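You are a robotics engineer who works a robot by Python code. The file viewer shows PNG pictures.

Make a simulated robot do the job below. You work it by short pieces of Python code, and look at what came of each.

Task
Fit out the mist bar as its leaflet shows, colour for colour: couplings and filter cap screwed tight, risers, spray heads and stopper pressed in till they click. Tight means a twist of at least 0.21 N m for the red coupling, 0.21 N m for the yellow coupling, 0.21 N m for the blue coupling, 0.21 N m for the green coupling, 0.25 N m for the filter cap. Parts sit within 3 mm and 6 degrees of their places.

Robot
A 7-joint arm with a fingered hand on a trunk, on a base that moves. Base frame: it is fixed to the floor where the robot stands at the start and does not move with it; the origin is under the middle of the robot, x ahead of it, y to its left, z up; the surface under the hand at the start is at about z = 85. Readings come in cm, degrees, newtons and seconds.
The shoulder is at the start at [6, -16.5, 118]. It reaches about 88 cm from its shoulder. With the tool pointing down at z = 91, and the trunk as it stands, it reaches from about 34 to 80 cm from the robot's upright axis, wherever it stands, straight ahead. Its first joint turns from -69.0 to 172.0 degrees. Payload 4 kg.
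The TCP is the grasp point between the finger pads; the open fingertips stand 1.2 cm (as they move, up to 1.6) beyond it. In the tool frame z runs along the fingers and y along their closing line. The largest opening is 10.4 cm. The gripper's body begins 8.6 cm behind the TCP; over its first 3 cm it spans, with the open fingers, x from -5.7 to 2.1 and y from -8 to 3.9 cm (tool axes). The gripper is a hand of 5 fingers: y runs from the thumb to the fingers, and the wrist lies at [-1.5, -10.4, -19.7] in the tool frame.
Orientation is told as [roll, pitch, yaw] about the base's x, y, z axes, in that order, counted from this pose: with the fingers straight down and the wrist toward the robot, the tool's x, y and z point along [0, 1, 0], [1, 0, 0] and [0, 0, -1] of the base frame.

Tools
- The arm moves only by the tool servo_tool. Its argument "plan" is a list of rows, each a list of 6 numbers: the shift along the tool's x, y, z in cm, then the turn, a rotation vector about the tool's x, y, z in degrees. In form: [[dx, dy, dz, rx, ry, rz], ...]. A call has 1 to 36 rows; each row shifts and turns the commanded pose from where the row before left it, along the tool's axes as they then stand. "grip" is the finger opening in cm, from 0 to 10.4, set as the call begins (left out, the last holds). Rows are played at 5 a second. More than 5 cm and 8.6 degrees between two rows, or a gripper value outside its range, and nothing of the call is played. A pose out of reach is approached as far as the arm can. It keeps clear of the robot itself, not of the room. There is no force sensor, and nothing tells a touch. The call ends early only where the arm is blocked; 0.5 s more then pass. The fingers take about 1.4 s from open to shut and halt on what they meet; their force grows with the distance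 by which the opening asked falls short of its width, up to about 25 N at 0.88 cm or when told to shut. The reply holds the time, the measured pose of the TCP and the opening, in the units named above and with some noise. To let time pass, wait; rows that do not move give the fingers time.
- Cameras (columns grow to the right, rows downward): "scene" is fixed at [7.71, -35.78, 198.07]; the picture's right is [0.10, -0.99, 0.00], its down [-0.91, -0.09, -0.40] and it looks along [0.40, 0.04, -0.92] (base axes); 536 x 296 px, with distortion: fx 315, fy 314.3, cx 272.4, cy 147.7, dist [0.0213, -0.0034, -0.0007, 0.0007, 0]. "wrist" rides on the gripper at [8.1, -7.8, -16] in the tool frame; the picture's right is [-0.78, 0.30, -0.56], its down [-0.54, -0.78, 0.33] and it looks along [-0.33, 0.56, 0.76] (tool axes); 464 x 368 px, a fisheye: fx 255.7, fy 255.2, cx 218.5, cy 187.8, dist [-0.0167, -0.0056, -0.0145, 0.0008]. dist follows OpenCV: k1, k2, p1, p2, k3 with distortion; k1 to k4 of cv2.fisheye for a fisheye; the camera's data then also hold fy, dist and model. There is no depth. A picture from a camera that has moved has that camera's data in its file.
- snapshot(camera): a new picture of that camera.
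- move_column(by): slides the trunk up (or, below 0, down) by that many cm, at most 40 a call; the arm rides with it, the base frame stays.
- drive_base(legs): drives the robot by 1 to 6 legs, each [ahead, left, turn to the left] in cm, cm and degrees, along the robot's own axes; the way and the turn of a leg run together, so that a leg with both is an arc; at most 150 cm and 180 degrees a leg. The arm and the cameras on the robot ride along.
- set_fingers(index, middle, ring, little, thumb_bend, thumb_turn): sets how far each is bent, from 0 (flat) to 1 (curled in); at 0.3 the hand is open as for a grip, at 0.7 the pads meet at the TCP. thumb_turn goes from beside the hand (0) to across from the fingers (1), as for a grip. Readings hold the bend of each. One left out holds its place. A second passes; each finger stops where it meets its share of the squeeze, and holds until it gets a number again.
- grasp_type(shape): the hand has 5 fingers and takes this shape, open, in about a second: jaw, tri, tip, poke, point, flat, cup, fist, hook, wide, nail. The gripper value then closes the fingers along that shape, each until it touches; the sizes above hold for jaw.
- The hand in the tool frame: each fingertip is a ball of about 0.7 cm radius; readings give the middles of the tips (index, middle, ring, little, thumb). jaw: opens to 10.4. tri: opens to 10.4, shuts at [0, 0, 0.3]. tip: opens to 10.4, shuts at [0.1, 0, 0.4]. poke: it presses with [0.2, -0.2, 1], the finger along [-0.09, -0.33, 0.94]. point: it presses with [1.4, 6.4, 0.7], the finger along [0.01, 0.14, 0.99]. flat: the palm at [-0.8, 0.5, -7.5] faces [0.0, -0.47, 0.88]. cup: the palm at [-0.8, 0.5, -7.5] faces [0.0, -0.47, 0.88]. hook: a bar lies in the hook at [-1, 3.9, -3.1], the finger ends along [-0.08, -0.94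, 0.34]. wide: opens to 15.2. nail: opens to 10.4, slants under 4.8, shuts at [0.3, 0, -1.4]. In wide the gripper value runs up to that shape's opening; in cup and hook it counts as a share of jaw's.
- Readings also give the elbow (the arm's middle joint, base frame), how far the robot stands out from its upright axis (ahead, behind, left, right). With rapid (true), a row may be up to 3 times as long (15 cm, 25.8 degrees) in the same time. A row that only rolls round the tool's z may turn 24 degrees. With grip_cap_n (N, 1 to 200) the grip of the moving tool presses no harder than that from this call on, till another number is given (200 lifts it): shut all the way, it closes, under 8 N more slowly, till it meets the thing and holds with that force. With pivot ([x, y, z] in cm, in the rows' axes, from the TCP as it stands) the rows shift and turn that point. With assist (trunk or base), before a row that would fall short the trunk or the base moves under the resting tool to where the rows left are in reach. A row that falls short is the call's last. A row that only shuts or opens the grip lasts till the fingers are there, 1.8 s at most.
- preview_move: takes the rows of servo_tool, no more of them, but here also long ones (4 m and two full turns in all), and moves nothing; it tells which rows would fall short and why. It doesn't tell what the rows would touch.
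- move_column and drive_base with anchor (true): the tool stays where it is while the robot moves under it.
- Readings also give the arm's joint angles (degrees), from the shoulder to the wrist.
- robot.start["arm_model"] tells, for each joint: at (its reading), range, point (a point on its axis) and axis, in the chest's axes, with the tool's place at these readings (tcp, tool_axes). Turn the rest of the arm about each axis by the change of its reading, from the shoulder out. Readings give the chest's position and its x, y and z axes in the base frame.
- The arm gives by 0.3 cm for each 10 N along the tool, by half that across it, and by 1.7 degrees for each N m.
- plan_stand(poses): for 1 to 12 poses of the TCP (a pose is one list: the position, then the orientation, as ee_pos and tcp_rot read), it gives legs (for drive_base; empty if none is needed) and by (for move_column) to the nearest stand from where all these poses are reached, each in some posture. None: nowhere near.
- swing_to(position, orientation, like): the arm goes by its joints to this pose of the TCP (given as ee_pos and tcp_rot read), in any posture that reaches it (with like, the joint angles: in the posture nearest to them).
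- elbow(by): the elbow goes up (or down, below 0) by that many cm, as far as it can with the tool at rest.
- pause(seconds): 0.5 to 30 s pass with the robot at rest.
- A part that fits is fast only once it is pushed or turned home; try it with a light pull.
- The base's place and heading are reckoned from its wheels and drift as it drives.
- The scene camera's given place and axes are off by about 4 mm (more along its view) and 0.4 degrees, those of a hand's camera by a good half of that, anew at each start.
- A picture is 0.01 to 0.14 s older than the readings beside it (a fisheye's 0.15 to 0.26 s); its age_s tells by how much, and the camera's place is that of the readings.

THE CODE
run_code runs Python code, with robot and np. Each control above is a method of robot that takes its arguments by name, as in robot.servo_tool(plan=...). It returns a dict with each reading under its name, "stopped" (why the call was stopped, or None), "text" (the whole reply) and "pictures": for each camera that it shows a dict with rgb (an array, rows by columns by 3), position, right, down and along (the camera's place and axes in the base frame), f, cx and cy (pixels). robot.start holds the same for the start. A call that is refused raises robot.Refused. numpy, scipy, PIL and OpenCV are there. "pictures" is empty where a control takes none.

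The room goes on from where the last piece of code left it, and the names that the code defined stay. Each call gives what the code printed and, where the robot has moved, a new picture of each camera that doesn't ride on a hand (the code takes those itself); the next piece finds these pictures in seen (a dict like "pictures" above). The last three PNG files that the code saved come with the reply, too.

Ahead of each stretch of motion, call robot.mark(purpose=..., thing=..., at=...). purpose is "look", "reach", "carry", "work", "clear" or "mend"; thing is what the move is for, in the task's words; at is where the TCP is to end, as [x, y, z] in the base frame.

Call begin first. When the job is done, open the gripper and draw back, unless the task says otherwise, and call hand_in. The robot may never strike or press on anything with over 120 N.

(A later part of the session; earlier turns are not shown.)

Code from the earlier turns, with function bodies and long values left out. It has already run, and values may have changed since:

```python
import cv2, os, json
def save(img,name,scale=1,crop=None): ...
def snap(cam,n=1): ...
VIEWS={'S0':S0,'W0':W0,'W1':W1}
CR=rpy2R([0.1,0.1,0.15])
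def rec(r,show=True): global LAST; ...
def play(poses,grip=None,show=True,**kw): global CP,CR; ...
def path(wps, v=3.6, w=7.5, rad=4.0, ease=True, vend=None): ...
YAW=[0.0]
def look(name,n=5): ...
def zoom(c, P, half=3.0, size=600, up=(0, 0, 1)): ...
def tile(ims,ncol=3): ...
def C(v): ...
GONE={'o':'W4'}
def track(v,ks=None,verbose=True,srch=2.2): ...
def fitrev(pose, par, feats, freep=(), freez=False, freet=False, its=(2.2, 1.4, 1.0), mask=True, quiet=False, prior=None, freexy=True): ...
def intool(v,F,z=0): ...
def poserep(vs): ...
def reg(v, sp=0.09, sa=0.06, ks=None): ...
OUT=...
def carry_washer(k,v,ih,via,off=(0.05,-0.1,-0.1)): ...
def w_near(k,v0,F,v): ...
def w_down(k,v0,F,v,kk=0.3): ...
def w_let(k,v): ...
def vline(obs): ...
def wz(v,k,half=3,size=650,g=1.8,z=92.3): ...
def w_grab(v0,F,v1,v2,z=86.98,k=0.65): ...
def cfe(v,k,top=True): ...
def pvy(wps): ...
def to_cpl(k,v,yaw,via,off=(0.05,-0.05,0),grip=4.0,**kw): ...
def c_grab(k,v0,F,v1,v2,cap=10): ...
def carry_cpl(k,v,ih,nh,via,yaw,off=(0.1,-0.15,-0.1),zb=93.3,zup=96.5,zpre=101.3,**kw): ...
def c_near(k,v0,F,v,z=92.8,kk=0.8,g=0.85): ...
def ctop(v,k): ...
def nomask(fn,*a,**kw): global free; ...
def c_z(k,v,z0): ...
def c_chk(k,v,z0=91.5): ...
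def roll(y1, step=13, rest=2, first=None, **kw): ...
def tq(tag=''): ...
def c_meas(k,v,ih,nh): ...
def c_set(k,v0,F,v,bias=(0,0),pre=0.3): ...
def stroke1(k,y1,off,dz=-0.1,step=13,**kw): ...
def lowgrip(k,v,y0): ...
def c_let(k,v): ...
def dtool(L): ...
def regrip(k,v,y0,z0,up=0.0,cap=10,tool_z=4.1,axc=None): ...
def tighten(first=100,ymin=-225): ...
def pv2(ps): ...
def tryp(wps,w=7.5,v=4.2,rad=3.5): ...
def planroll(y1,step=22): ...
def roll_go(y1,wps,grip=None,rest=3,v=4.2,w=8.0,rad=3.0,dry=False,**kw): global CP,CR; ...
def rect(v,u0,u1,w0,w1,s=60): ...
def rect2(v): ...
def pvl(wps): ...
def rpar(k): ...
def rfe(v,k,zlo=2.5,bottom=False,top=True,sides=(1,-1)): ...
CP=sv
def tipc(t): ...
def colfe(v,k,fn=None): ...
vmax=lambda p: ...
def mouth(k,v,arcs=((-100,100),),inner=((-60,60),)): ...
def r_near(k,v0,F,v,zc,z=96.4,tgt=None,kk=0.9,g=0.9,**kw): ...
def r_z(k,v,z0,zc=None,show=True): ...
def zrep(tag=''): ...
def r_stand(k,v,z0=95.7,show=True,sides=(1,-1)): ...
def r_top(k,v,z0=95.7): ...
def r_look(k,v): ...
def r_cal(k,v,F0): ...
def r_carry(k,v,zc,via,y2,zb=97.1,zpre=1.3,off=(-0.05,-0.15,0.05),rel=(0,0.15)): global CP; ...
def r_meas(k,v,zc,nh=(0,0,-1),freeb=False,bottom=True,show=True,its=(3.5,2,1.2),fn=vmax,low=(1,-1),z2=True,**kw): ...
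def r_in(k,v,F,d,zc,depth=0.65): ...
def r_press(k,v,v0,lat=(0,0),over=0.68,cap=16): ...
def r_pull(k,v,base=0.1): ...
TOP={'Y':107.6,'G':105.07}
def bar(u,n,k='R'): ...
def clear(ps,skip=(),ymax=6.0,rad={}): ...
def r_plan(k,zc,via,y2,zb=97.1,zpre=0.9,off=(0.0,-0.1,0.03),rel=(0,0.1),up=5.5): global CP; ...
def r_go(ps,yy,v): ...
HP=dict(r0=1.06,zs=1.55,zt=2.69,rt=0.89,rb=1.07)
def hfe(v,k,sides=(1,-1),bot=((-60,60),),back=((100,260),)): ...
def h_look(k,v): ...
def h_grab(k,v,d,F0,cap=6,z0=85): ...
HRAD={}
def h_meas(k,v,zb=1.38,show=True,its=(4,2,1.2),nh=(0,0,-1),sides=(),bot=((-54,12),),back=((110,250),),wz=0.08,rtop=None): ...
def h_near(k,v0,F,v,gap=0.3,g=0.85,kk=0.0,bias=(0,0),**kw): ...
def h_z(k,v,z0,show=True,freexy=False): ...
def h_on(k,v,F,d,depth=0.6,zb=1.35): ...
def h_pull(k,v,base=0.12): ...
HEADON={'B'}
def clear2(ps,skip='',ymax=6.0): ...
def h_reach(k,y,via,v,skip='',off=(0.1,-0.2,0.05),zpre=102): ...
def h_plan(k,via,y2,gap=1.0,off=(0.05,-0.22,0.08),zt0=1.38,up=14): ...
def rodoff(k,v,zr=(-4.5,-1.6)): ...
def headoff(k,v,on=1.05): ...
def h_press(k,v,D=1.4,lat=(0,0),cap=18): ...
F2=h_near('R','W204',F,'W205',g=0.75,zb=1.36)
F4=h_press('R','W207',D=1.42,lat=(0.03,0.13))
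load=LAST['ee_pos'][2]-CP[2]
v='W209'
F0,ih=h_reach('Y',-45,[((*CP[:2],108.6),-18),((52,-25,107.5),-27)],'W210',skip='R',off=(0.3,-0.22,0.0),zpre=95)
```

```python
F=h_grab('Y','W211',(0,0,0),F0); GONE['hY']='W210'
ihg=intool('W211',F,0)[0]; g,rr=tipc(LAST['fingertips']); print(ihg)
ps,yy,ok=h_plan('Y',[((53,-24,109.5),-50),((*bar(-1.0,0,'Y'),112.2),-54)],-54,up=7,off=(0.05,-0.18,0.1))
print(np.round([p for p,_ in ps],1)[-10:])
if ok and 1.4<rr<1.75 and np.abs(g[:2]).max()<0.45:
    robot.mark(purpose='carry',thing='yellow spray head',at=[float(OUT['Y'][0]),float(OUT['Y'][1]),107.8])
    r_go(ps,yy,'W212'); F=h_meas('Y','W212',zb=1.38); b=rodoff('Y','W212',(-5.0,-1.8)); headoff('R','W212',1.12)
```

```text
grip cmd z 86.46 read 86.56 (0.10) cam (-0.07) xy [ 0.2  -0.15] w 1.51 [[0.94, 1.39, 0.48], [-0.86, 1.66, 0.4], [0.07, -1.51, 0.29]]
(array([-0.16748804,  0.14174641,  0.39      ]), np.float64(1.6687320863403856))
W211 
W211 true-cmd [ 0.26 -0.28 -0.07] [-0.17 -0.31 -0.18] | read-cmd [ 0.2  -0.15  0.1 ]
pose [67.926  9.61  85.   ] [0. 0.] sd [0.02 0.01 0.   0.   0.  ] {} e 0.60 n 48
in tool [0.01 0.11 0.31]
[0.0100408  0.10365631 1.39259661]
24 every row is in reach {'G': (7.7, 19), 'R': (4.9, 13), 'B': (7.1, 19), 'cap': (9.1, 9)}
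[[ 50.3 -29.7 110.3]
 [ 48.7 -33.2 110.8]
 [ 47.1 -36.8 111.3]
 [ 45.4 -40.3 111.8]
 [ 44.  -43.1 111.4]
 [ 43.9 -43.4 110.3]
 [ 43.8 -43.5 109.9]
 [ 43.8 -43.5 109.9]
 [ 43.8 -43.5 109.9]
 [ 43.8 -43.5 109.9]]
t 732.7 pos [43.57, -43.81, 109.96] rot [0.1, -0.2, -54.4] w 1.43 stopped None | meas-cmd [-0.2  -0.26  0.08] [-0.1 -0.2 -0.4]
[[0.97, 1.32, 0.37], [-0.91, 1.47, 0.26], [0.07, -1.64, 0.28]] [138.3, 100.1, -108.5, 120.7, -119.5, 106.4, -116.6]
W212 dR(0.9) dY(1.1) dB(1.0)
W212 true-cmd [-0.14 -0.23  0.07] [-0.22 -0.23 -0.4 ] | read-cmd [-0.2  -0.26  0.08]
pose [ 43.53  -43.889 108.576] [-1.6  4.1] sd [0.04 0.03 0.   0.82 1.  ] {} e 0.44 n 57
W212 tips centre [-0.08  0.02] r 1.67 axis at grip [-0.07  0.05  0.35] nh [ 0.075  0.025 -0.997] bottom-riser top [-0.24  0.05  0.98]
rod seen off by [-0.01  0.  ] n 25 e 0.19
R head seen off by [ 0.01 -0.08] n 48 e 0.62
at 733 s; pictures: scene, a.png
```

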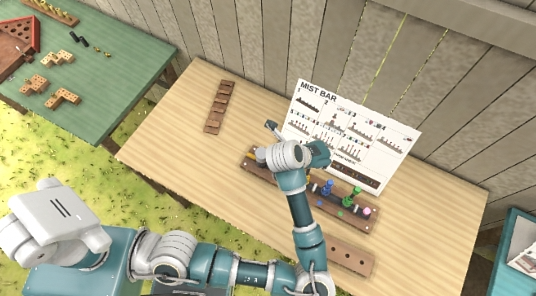

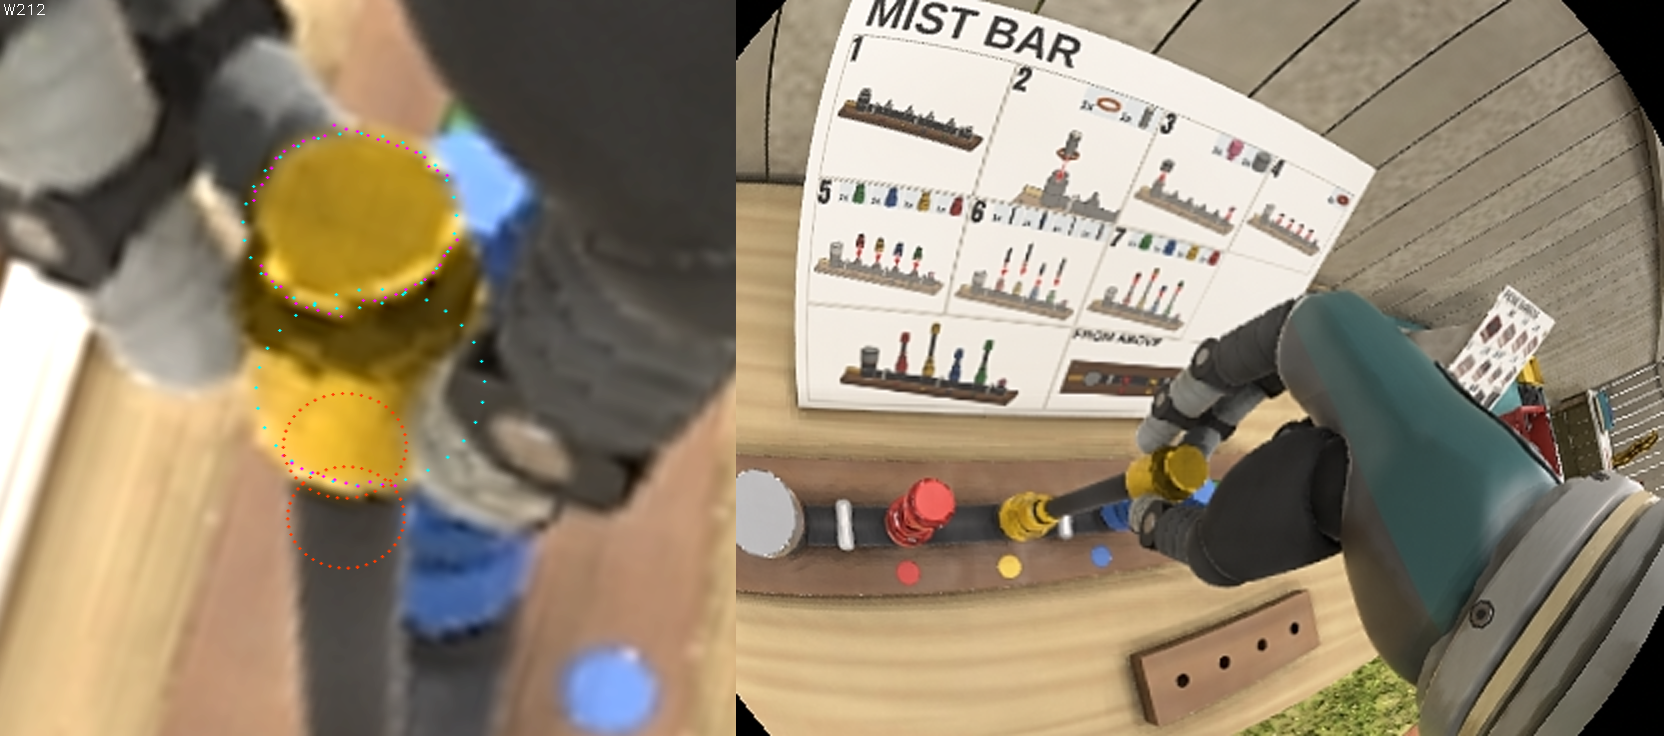

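```python
F=h_meas('Y','W212',zb=1.38,nh=F['nh'],bot=((-84,18),),show=False)
F2=h_near('Y','W212',F,'W213',g=0.8,kk=0.8,zb=1.38,bot=((-84,18),),bias=(0,-0.03)); b=rodoff('Y','W213',(-5,-2.0)); headoff('R','W213',1.12);
```

```text
pose [ 43.522 -43.886 108.576] [-1.4  4.2] sd [0.03 0.03 0.   0.75 0.68] {} e 0.39 n 62
W212 tips centre [-0.08  0.02] r 1.67 axis at grip [-0.08  0.05  0.35] nh [ 0.075  0.028 -0.997] bottom-riser top [-0.25  0.05  0.98]
near cmd z 109.21 read 109.32 (0.11) cam (0.03) xy [-0.13 -0.24] w 1.43 [[0.97, 1.32, 0.37], [-0.91, 1.47, 0.26], [0.07, -1.64, 0.28]]
[138.0, 102.9, -108.3, 122.1, -120.3, 103.1, -115.9]
W213 dR(1.2) dY(1.1) dB(1.1)
W213 true-cmd [-0.08 -0.3   0.07] [-0.16 -0.32 -0.18] | read-cmd [-0.13 -0.24  0.11]
pose [ 43.811 -44.031 107.897] [-0.1  0.2] sd [0.03 0.03 0.   0.63 0.64] {} e 0.30 n 63
W213 tips centre [-0.08  0.02] r 1.67 axis at grip [-0.07  0.07  0.35] nh [ 0.067  0.024 -0.997] bottom-riser top [ 0.04 -0.09  0.3 ]
rod seen off by [-0.06  0.01] n 27 e 0.28
R head seen off by [-0.13  0.02] n 52 e 0.56
at 734 s; pictures: scene, a.png
```

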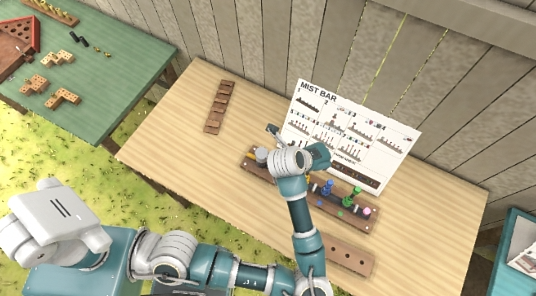

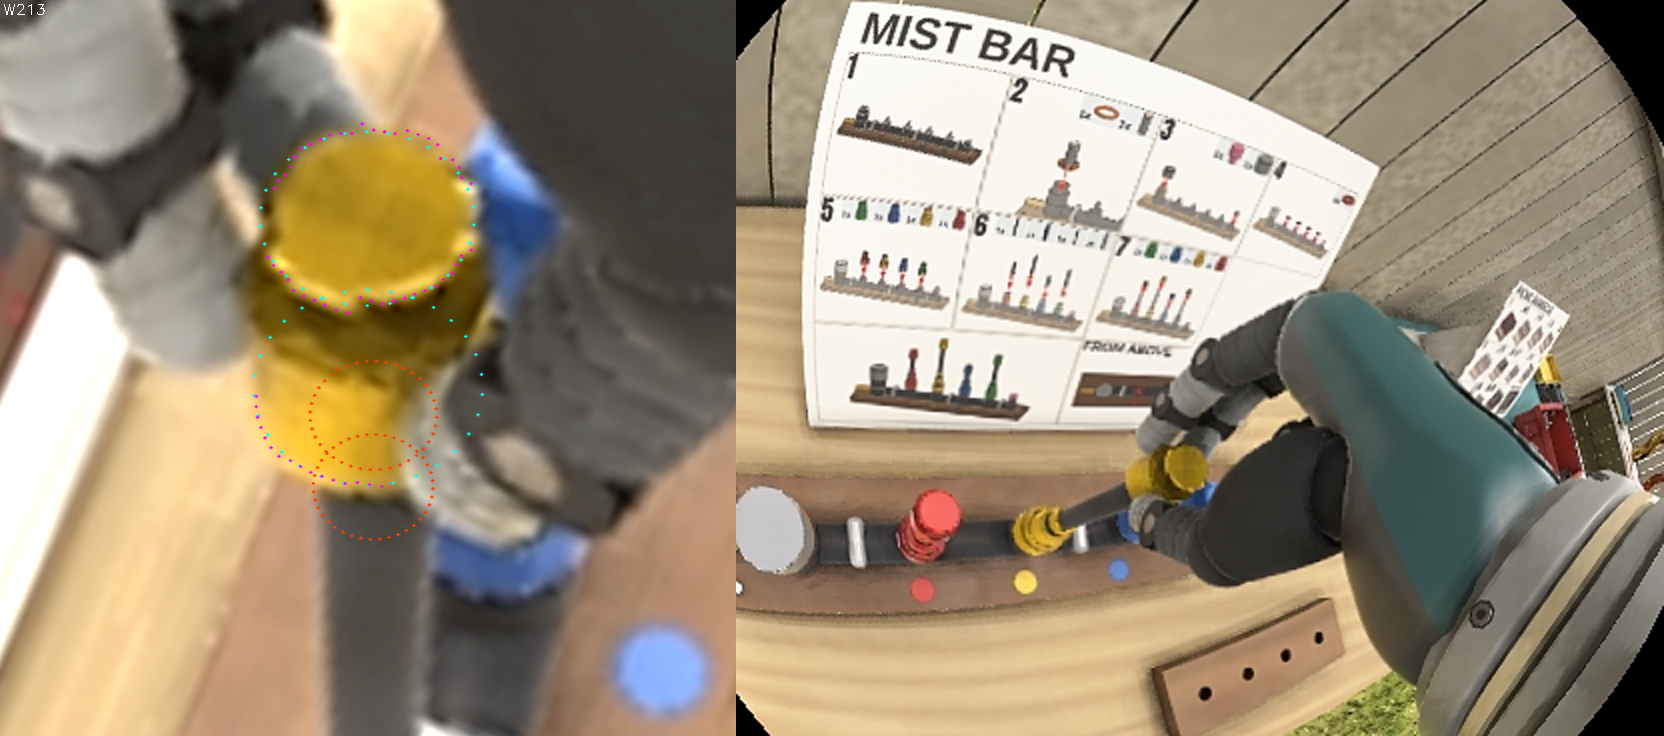

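```python
F3=h_on('Y','W214',F2,(-0.09,0.07),zb=1.38); b=rodoff('Y','W214',(-5,-2.8))
```

```text
on cmd z 108.31 read 108.54 (0.23) cam (0.19) xy [-0.21 -0.28] w 1.43 [[0.97, 1.32, 0.37], [-0.91, 1.47, 0.26], [0.0, -1.45, 0.29]]
W214 dR(0.9) dY(1.0) dB(0.8)
W214 true-cmd [-0.11 -0.25  0.21] [-0.26 -0.38 -0.33] | read-cmd [-0.21 -0.28  0.23]
pose [ 43.72  -44.037 107.139] [-1.5  1.3] sd [0.06 0.04 0.   1.09 1.32] {} e 0.30 n 49
W214 tips centre [-0.07  0.13] r 1.58 axis at grip [-0.09  0.18  0.35] nh [ 0.096  0.019 -0.995] bottom-riser top [-0.05 -0.1  -0.46]
W214 head is on by 0.37 bottom in tool [-0.09  0.11  1.29] e 0.53
rod seen off by [-0.07  0.01] n 22 e 0.24
at 735 s; pictures: scene, a.png
```

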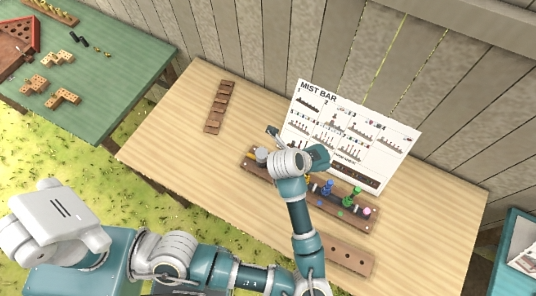

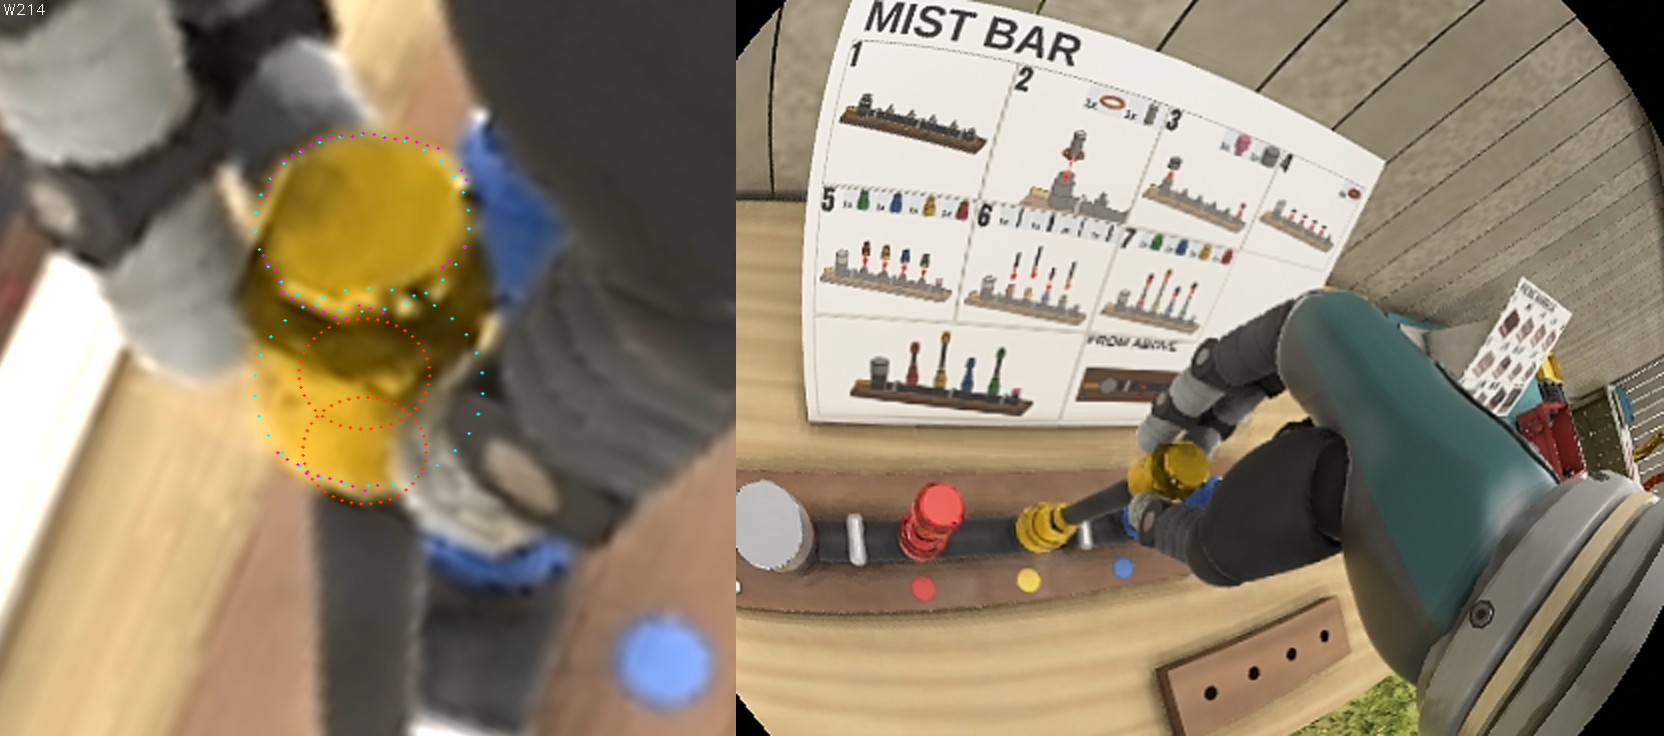

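```python
F4=h_press('Y','W215',D=1.38,lat=(-0.02,-0.03)); load=LAST['ee_pos'][2]-CP[2]
if load>0.58 and TOP['Y']-F4['pose'][2]>0.95: F5=h_pull('Y','W216',base=0.12)
```

```text
pressed cmd z 106.93 read 107.68 (0.75) cam (0.64) xy [-0.35 -0.17] w 1.44 [[0.98, 1.15, 0.35], [-1.01, 1.36, 0.26], [0.01, -1.32, 0.24]]
W215 dR(1.3) dY(1.1) dB(1.0)
W215 true-cmd [-0.09 -0.17  0.67] [-0.44 -0.59 -0.29] | read-cmd [-0.35 -0.17  0.75]
W215 head is on by 1.05 bottom in tool [-0.1   0.15  1.06] e 0.68
unloaded cmd z 107.59 read 107.66 (0.07) cam (0.09) xy [-0.08 -0.27] w 1.42 [[0.98, 1.15, 0.35], [-1.02, 1.37, 0.28], [0.01, -1.32, 0.24]]
pull cmd z 108.14 read 108.15 (0.01) cam (0.01) xy [-0.09 -0.18] w 1.59 [[0.91, 1.35, 0.37], [-0.85, 1.64, 0.35], [-0.06, -1.63, 0.35]]
tips (array([-0.20558269,  0.06525678,  0.35666667]), np.float64(1.7014963633587332))
W216 dR(0.6) dY(0.5) dB(0.3)
W216 true-cmd [-0.02 -0.21 -0.01] [-0.21 -0.22 -0.29] | read-cmd [-0.09 -0.18  0.01]
W216 head is on by 1.03 bottom in tool [-0.16  0.08  1.55] e 0.46
at 740 s; pictures: scene, a.png
```

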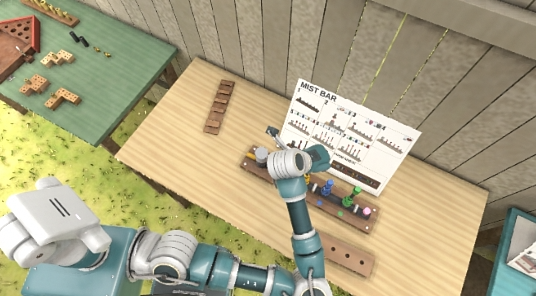

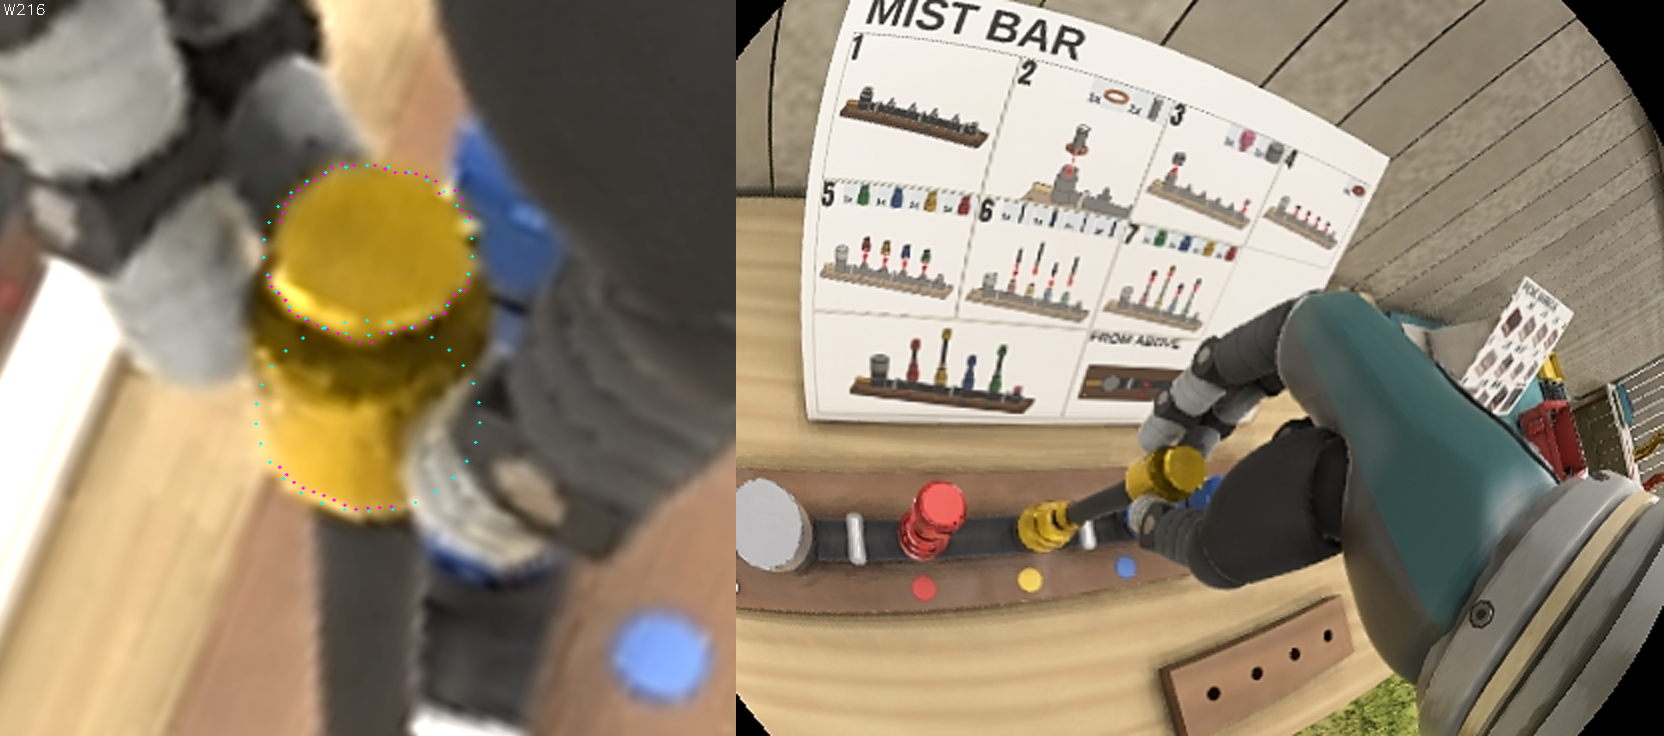

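```python
robot.mark(purpose='clear',thing='yellow spray head',at=[28,-43,110])
r=play([(CP.copy(),CR)]*3,grip=4.6,show=False); zrep('open'); HEADON.add('Y')
wps=[((*CP[:2],113.5),-53),((35,-43,113),-47),((27,-43,109),-42)]
ps,yy=path(wps,3.6,7.5,2.0,True); ps=[(CP+[0,0,1.2],CR.copy())]+[q for q in ps if q[0][2]>CP[2]+1.6 or np.linalg.norm(q[0][:2]-CP[:2])>5]; ps+=[ps[-1]]*3
t=pv2(ps); print(t,clear2(ps,skip='Y')); print(np.round([p for p,_ in ps],1))
if t.startswith('every'):
    r=play(ps); YAW[0]=yy
    v='W217'; c=look(v,6); track(v,srch=3); reg(v); poserep([v])
    o,f,_=zoom(C(v),np.r_[bar(10,0),97],21,1100)
    save(np.hstack([o[150:950],cv2.resize(c['rgb'],(1009,800),interpolation=cv2.INTER_CUBIC)[:,:880]]),'a.png')
```

```text
open cmd z 108.14 read 108.28 (0.14) cam (0.09) xy [-0.1  -0.24] w 4.53 [[0.89, 2.98, 0.39], [-0.78, 2.98, 0.45], [0.04, -3.12, 0.32]]
every row is in reach {'G': (7.6, 0), 'R': (5.2, 0), 'B': (6.2, 0), 'cap': (15.5, 0)}
[[ 43.8 -43.6 109.3]
 [ 43.8 -43.6 109.9]
 [ 43.2 -43.6 113. ]
 [ 40.  -43.3 113.3]
 [ 36.7 -43.1 113.1]
 [ 33.6 -43.  112.3]
 [ 30.7 -43.  110.8]
 [ 28.2 -43.  109.6]
 [ 27.  -43.  109. ]
 [ 27.  -43.  109. ]
 [ 27.  -43.  109. ]
 [ 27.  -43.  109. ]]
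t 745.5 pos [26.8, -43.08, 109.07] rot [-0.3, -0.1, -42.1] w 4.53 stopped None | meas-cmd [-0.2  -0.08  0.07] [-0.29  0.13 -0.1 ]
W217 dR(0.8) dY(0.8) dB(1.0) dG(0.5)
W217 true-cmd [-0.22 -0.1   0.04] [-0.32 -0.04 -0.23] | read-cmd [-0.2  -0.08  0.07]
at 745 s; pictures: scene, a.png
```

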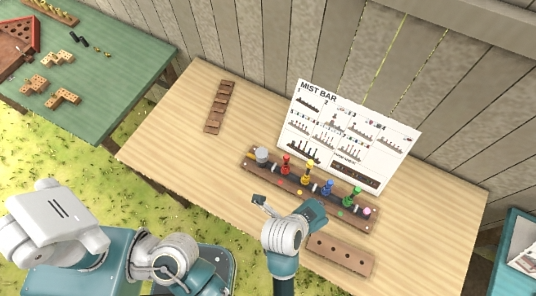

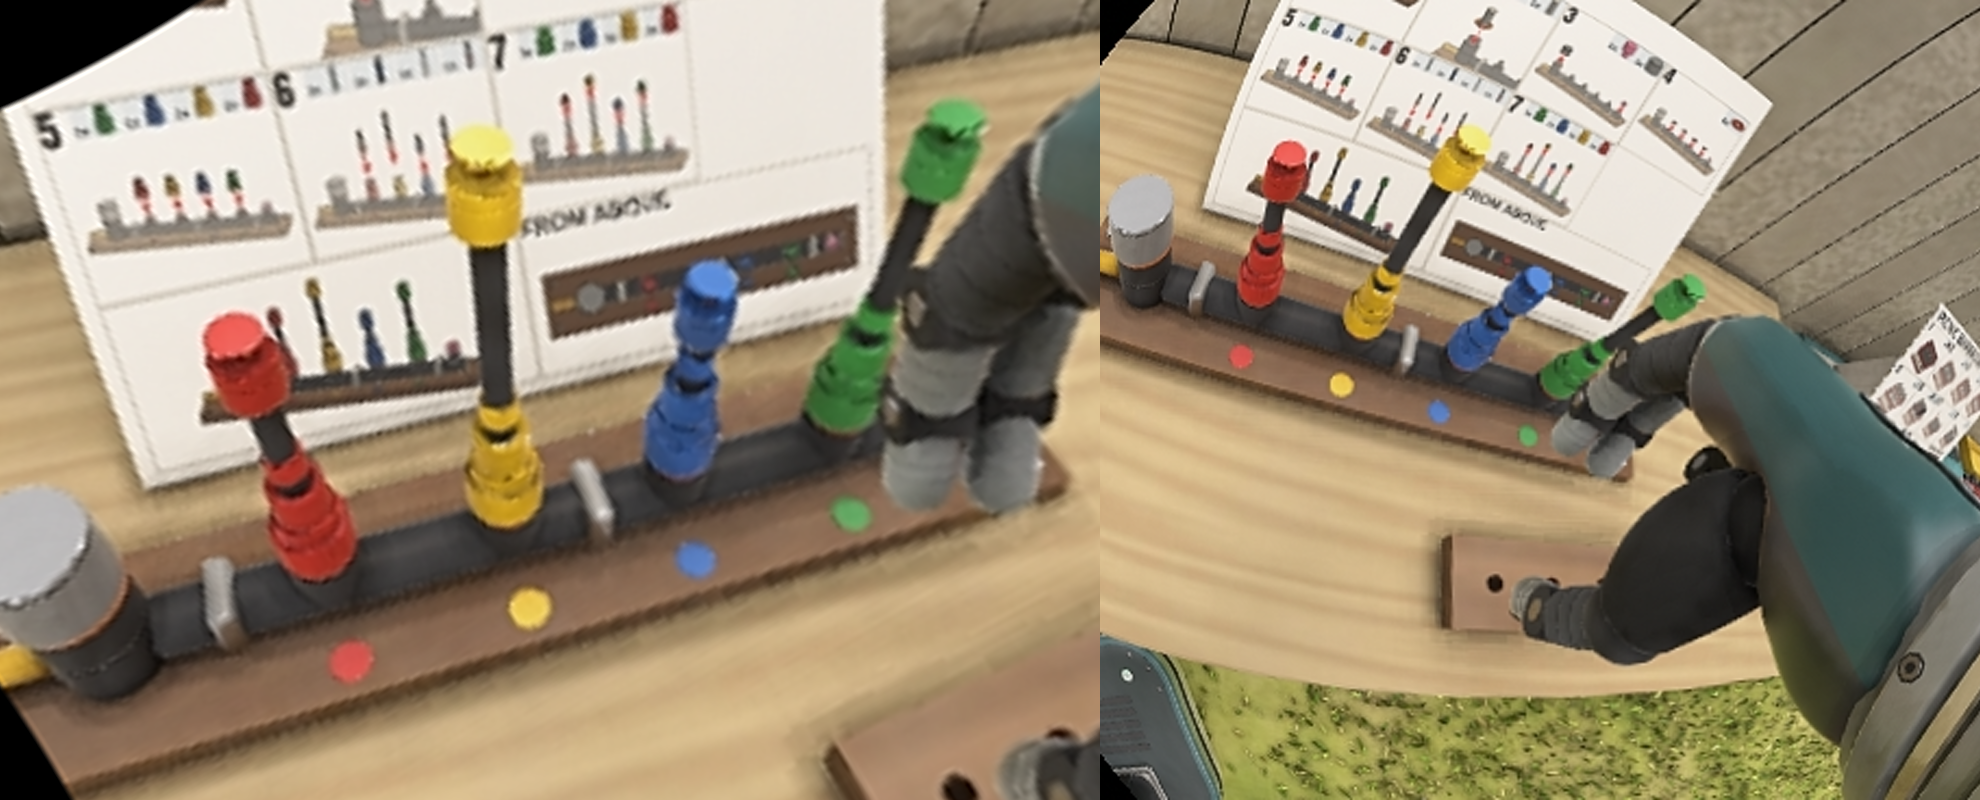

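```python
v='W217'; NOM={'B':100.07,'R':102.57,'G':105.07,'Y':107.57}; ims=[]
for kk in 'RYBG':
    fe=[('c',v,'zt','rt',[(110,250)],0),('s',v,(0.3,1.3),'r0',(1,-1),0),('c',v,0.0,'rb',[(-40,40)],0)]
    F=fitrev([*OUT[kk],NOM[kk]-1.1,0,0],HP,fe,freez=True,freexy=False,its=(2,1.4,1.1),quiet=True)
    G_=fitrev(F['pose'],HP,fe,its=(1.5,1.1),quiet=True); Fr=r_z(kk,v,95.55,show=False)
    print(kk,'head on by %.2f'%(NOM[kk]-F['pose'][2]),'sideways',np.round(G_['pose'][:2]-OUT[kk],2))
    o,f,_=zoom(C(v),np.r_[OUT[kk],(NOM[kk]+92)/2],8.5,480); ims.append(o)
s0=VIEWS['S0']['rgb']; s1=snap('scene',3)['rgb']
save(tile(ims,4),'a.png'); save(np.vstack([cv2.resize(s[30:290,90:500],None,fx=2.6,fy=2.6,interpolation=cv2.INTER_CUBIC) for s in (s0,s1)]),'b.png')
ims=[zoom(C(v_),np.array([34.86,-65.17,91.0]),3,480)[0] for v_ in ('W177','W170','W162','W149')]
save(tile(ims,4),'c.png')
```

```text
W217 collar centre over mouth 1.48 foot z 94.25 grip height on rod 13.02 e 0.53
R head on by 1.11 sideways [-0.01 -0.  ]
W217 collar centre over mouth 1.47 foot z 94.24 grip height on rod 13.03 e 0.16
Y head on by 1.09 sideways [-0.01  0.  ]
W217 collar centre over mouth 1.36 foot z 94.13 grip height on rod 13.14 e 0.42
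B head on by 1.10 sideways [-0.03 -0.  ]
W217 collar centre over mouth 1.37 foot z 94.14 grip height on rod 13.12 e 0.15
G head on by 1.11 sideways [0.01 0.01]
at 745 s; pictures: a.png, b.png, c.png
```

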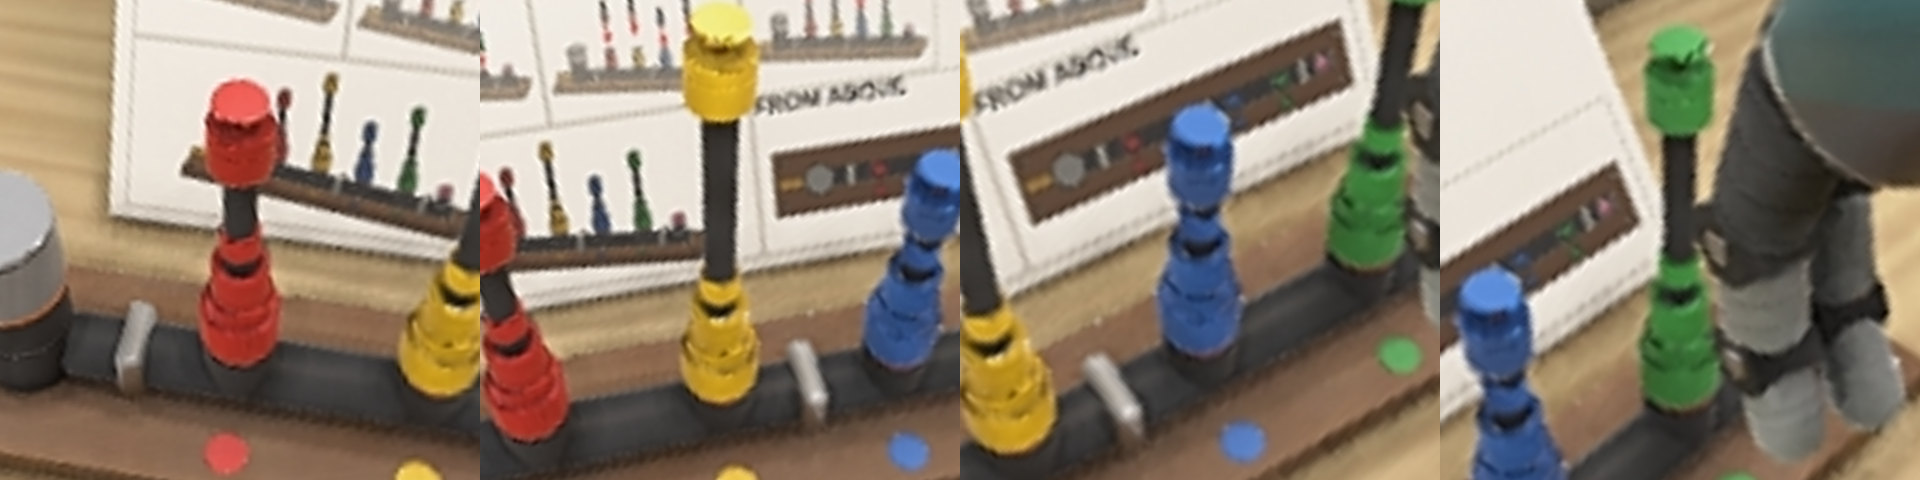

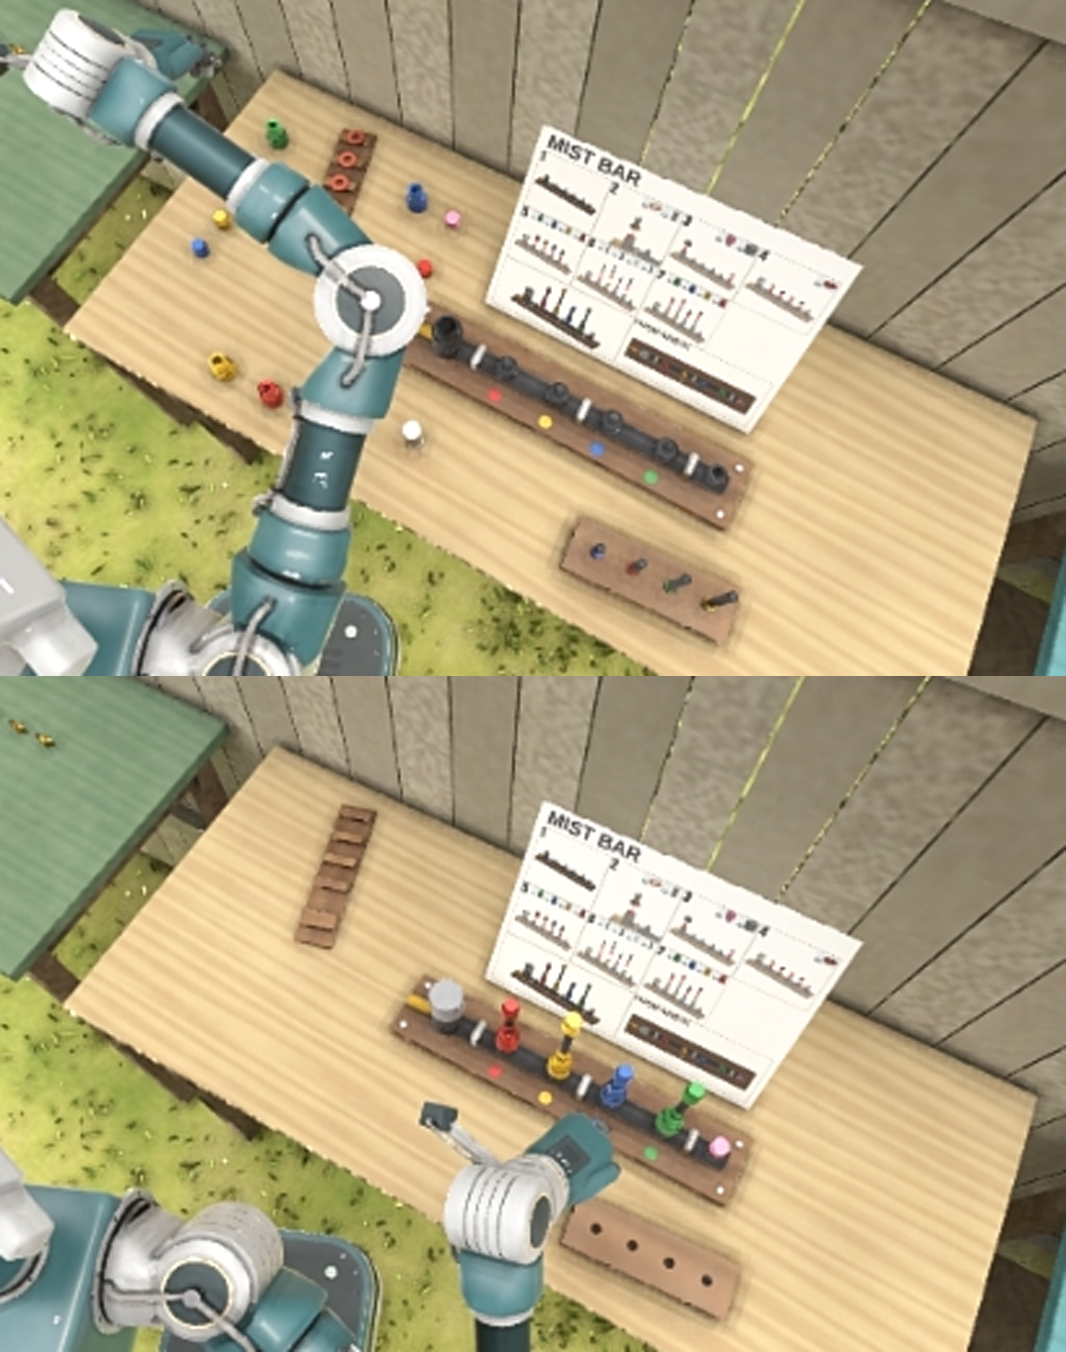

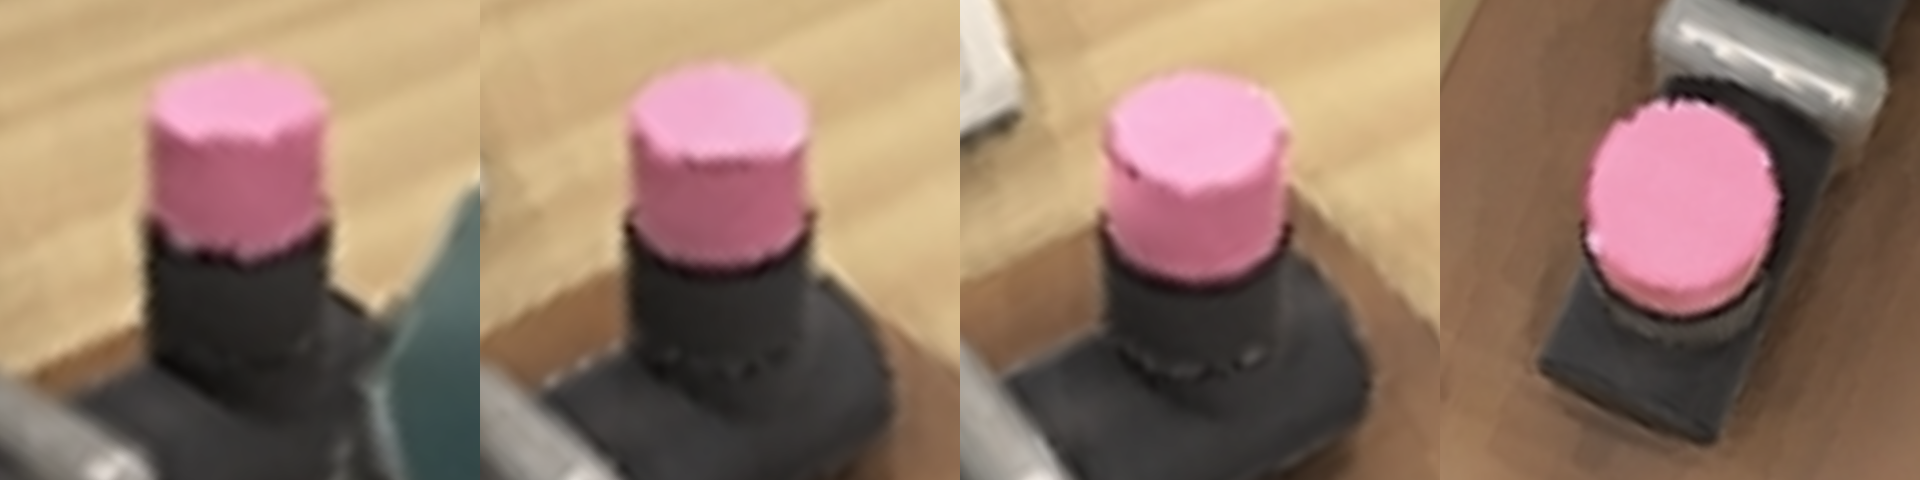

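Request:
hand_in()

```text
Handed in.
```

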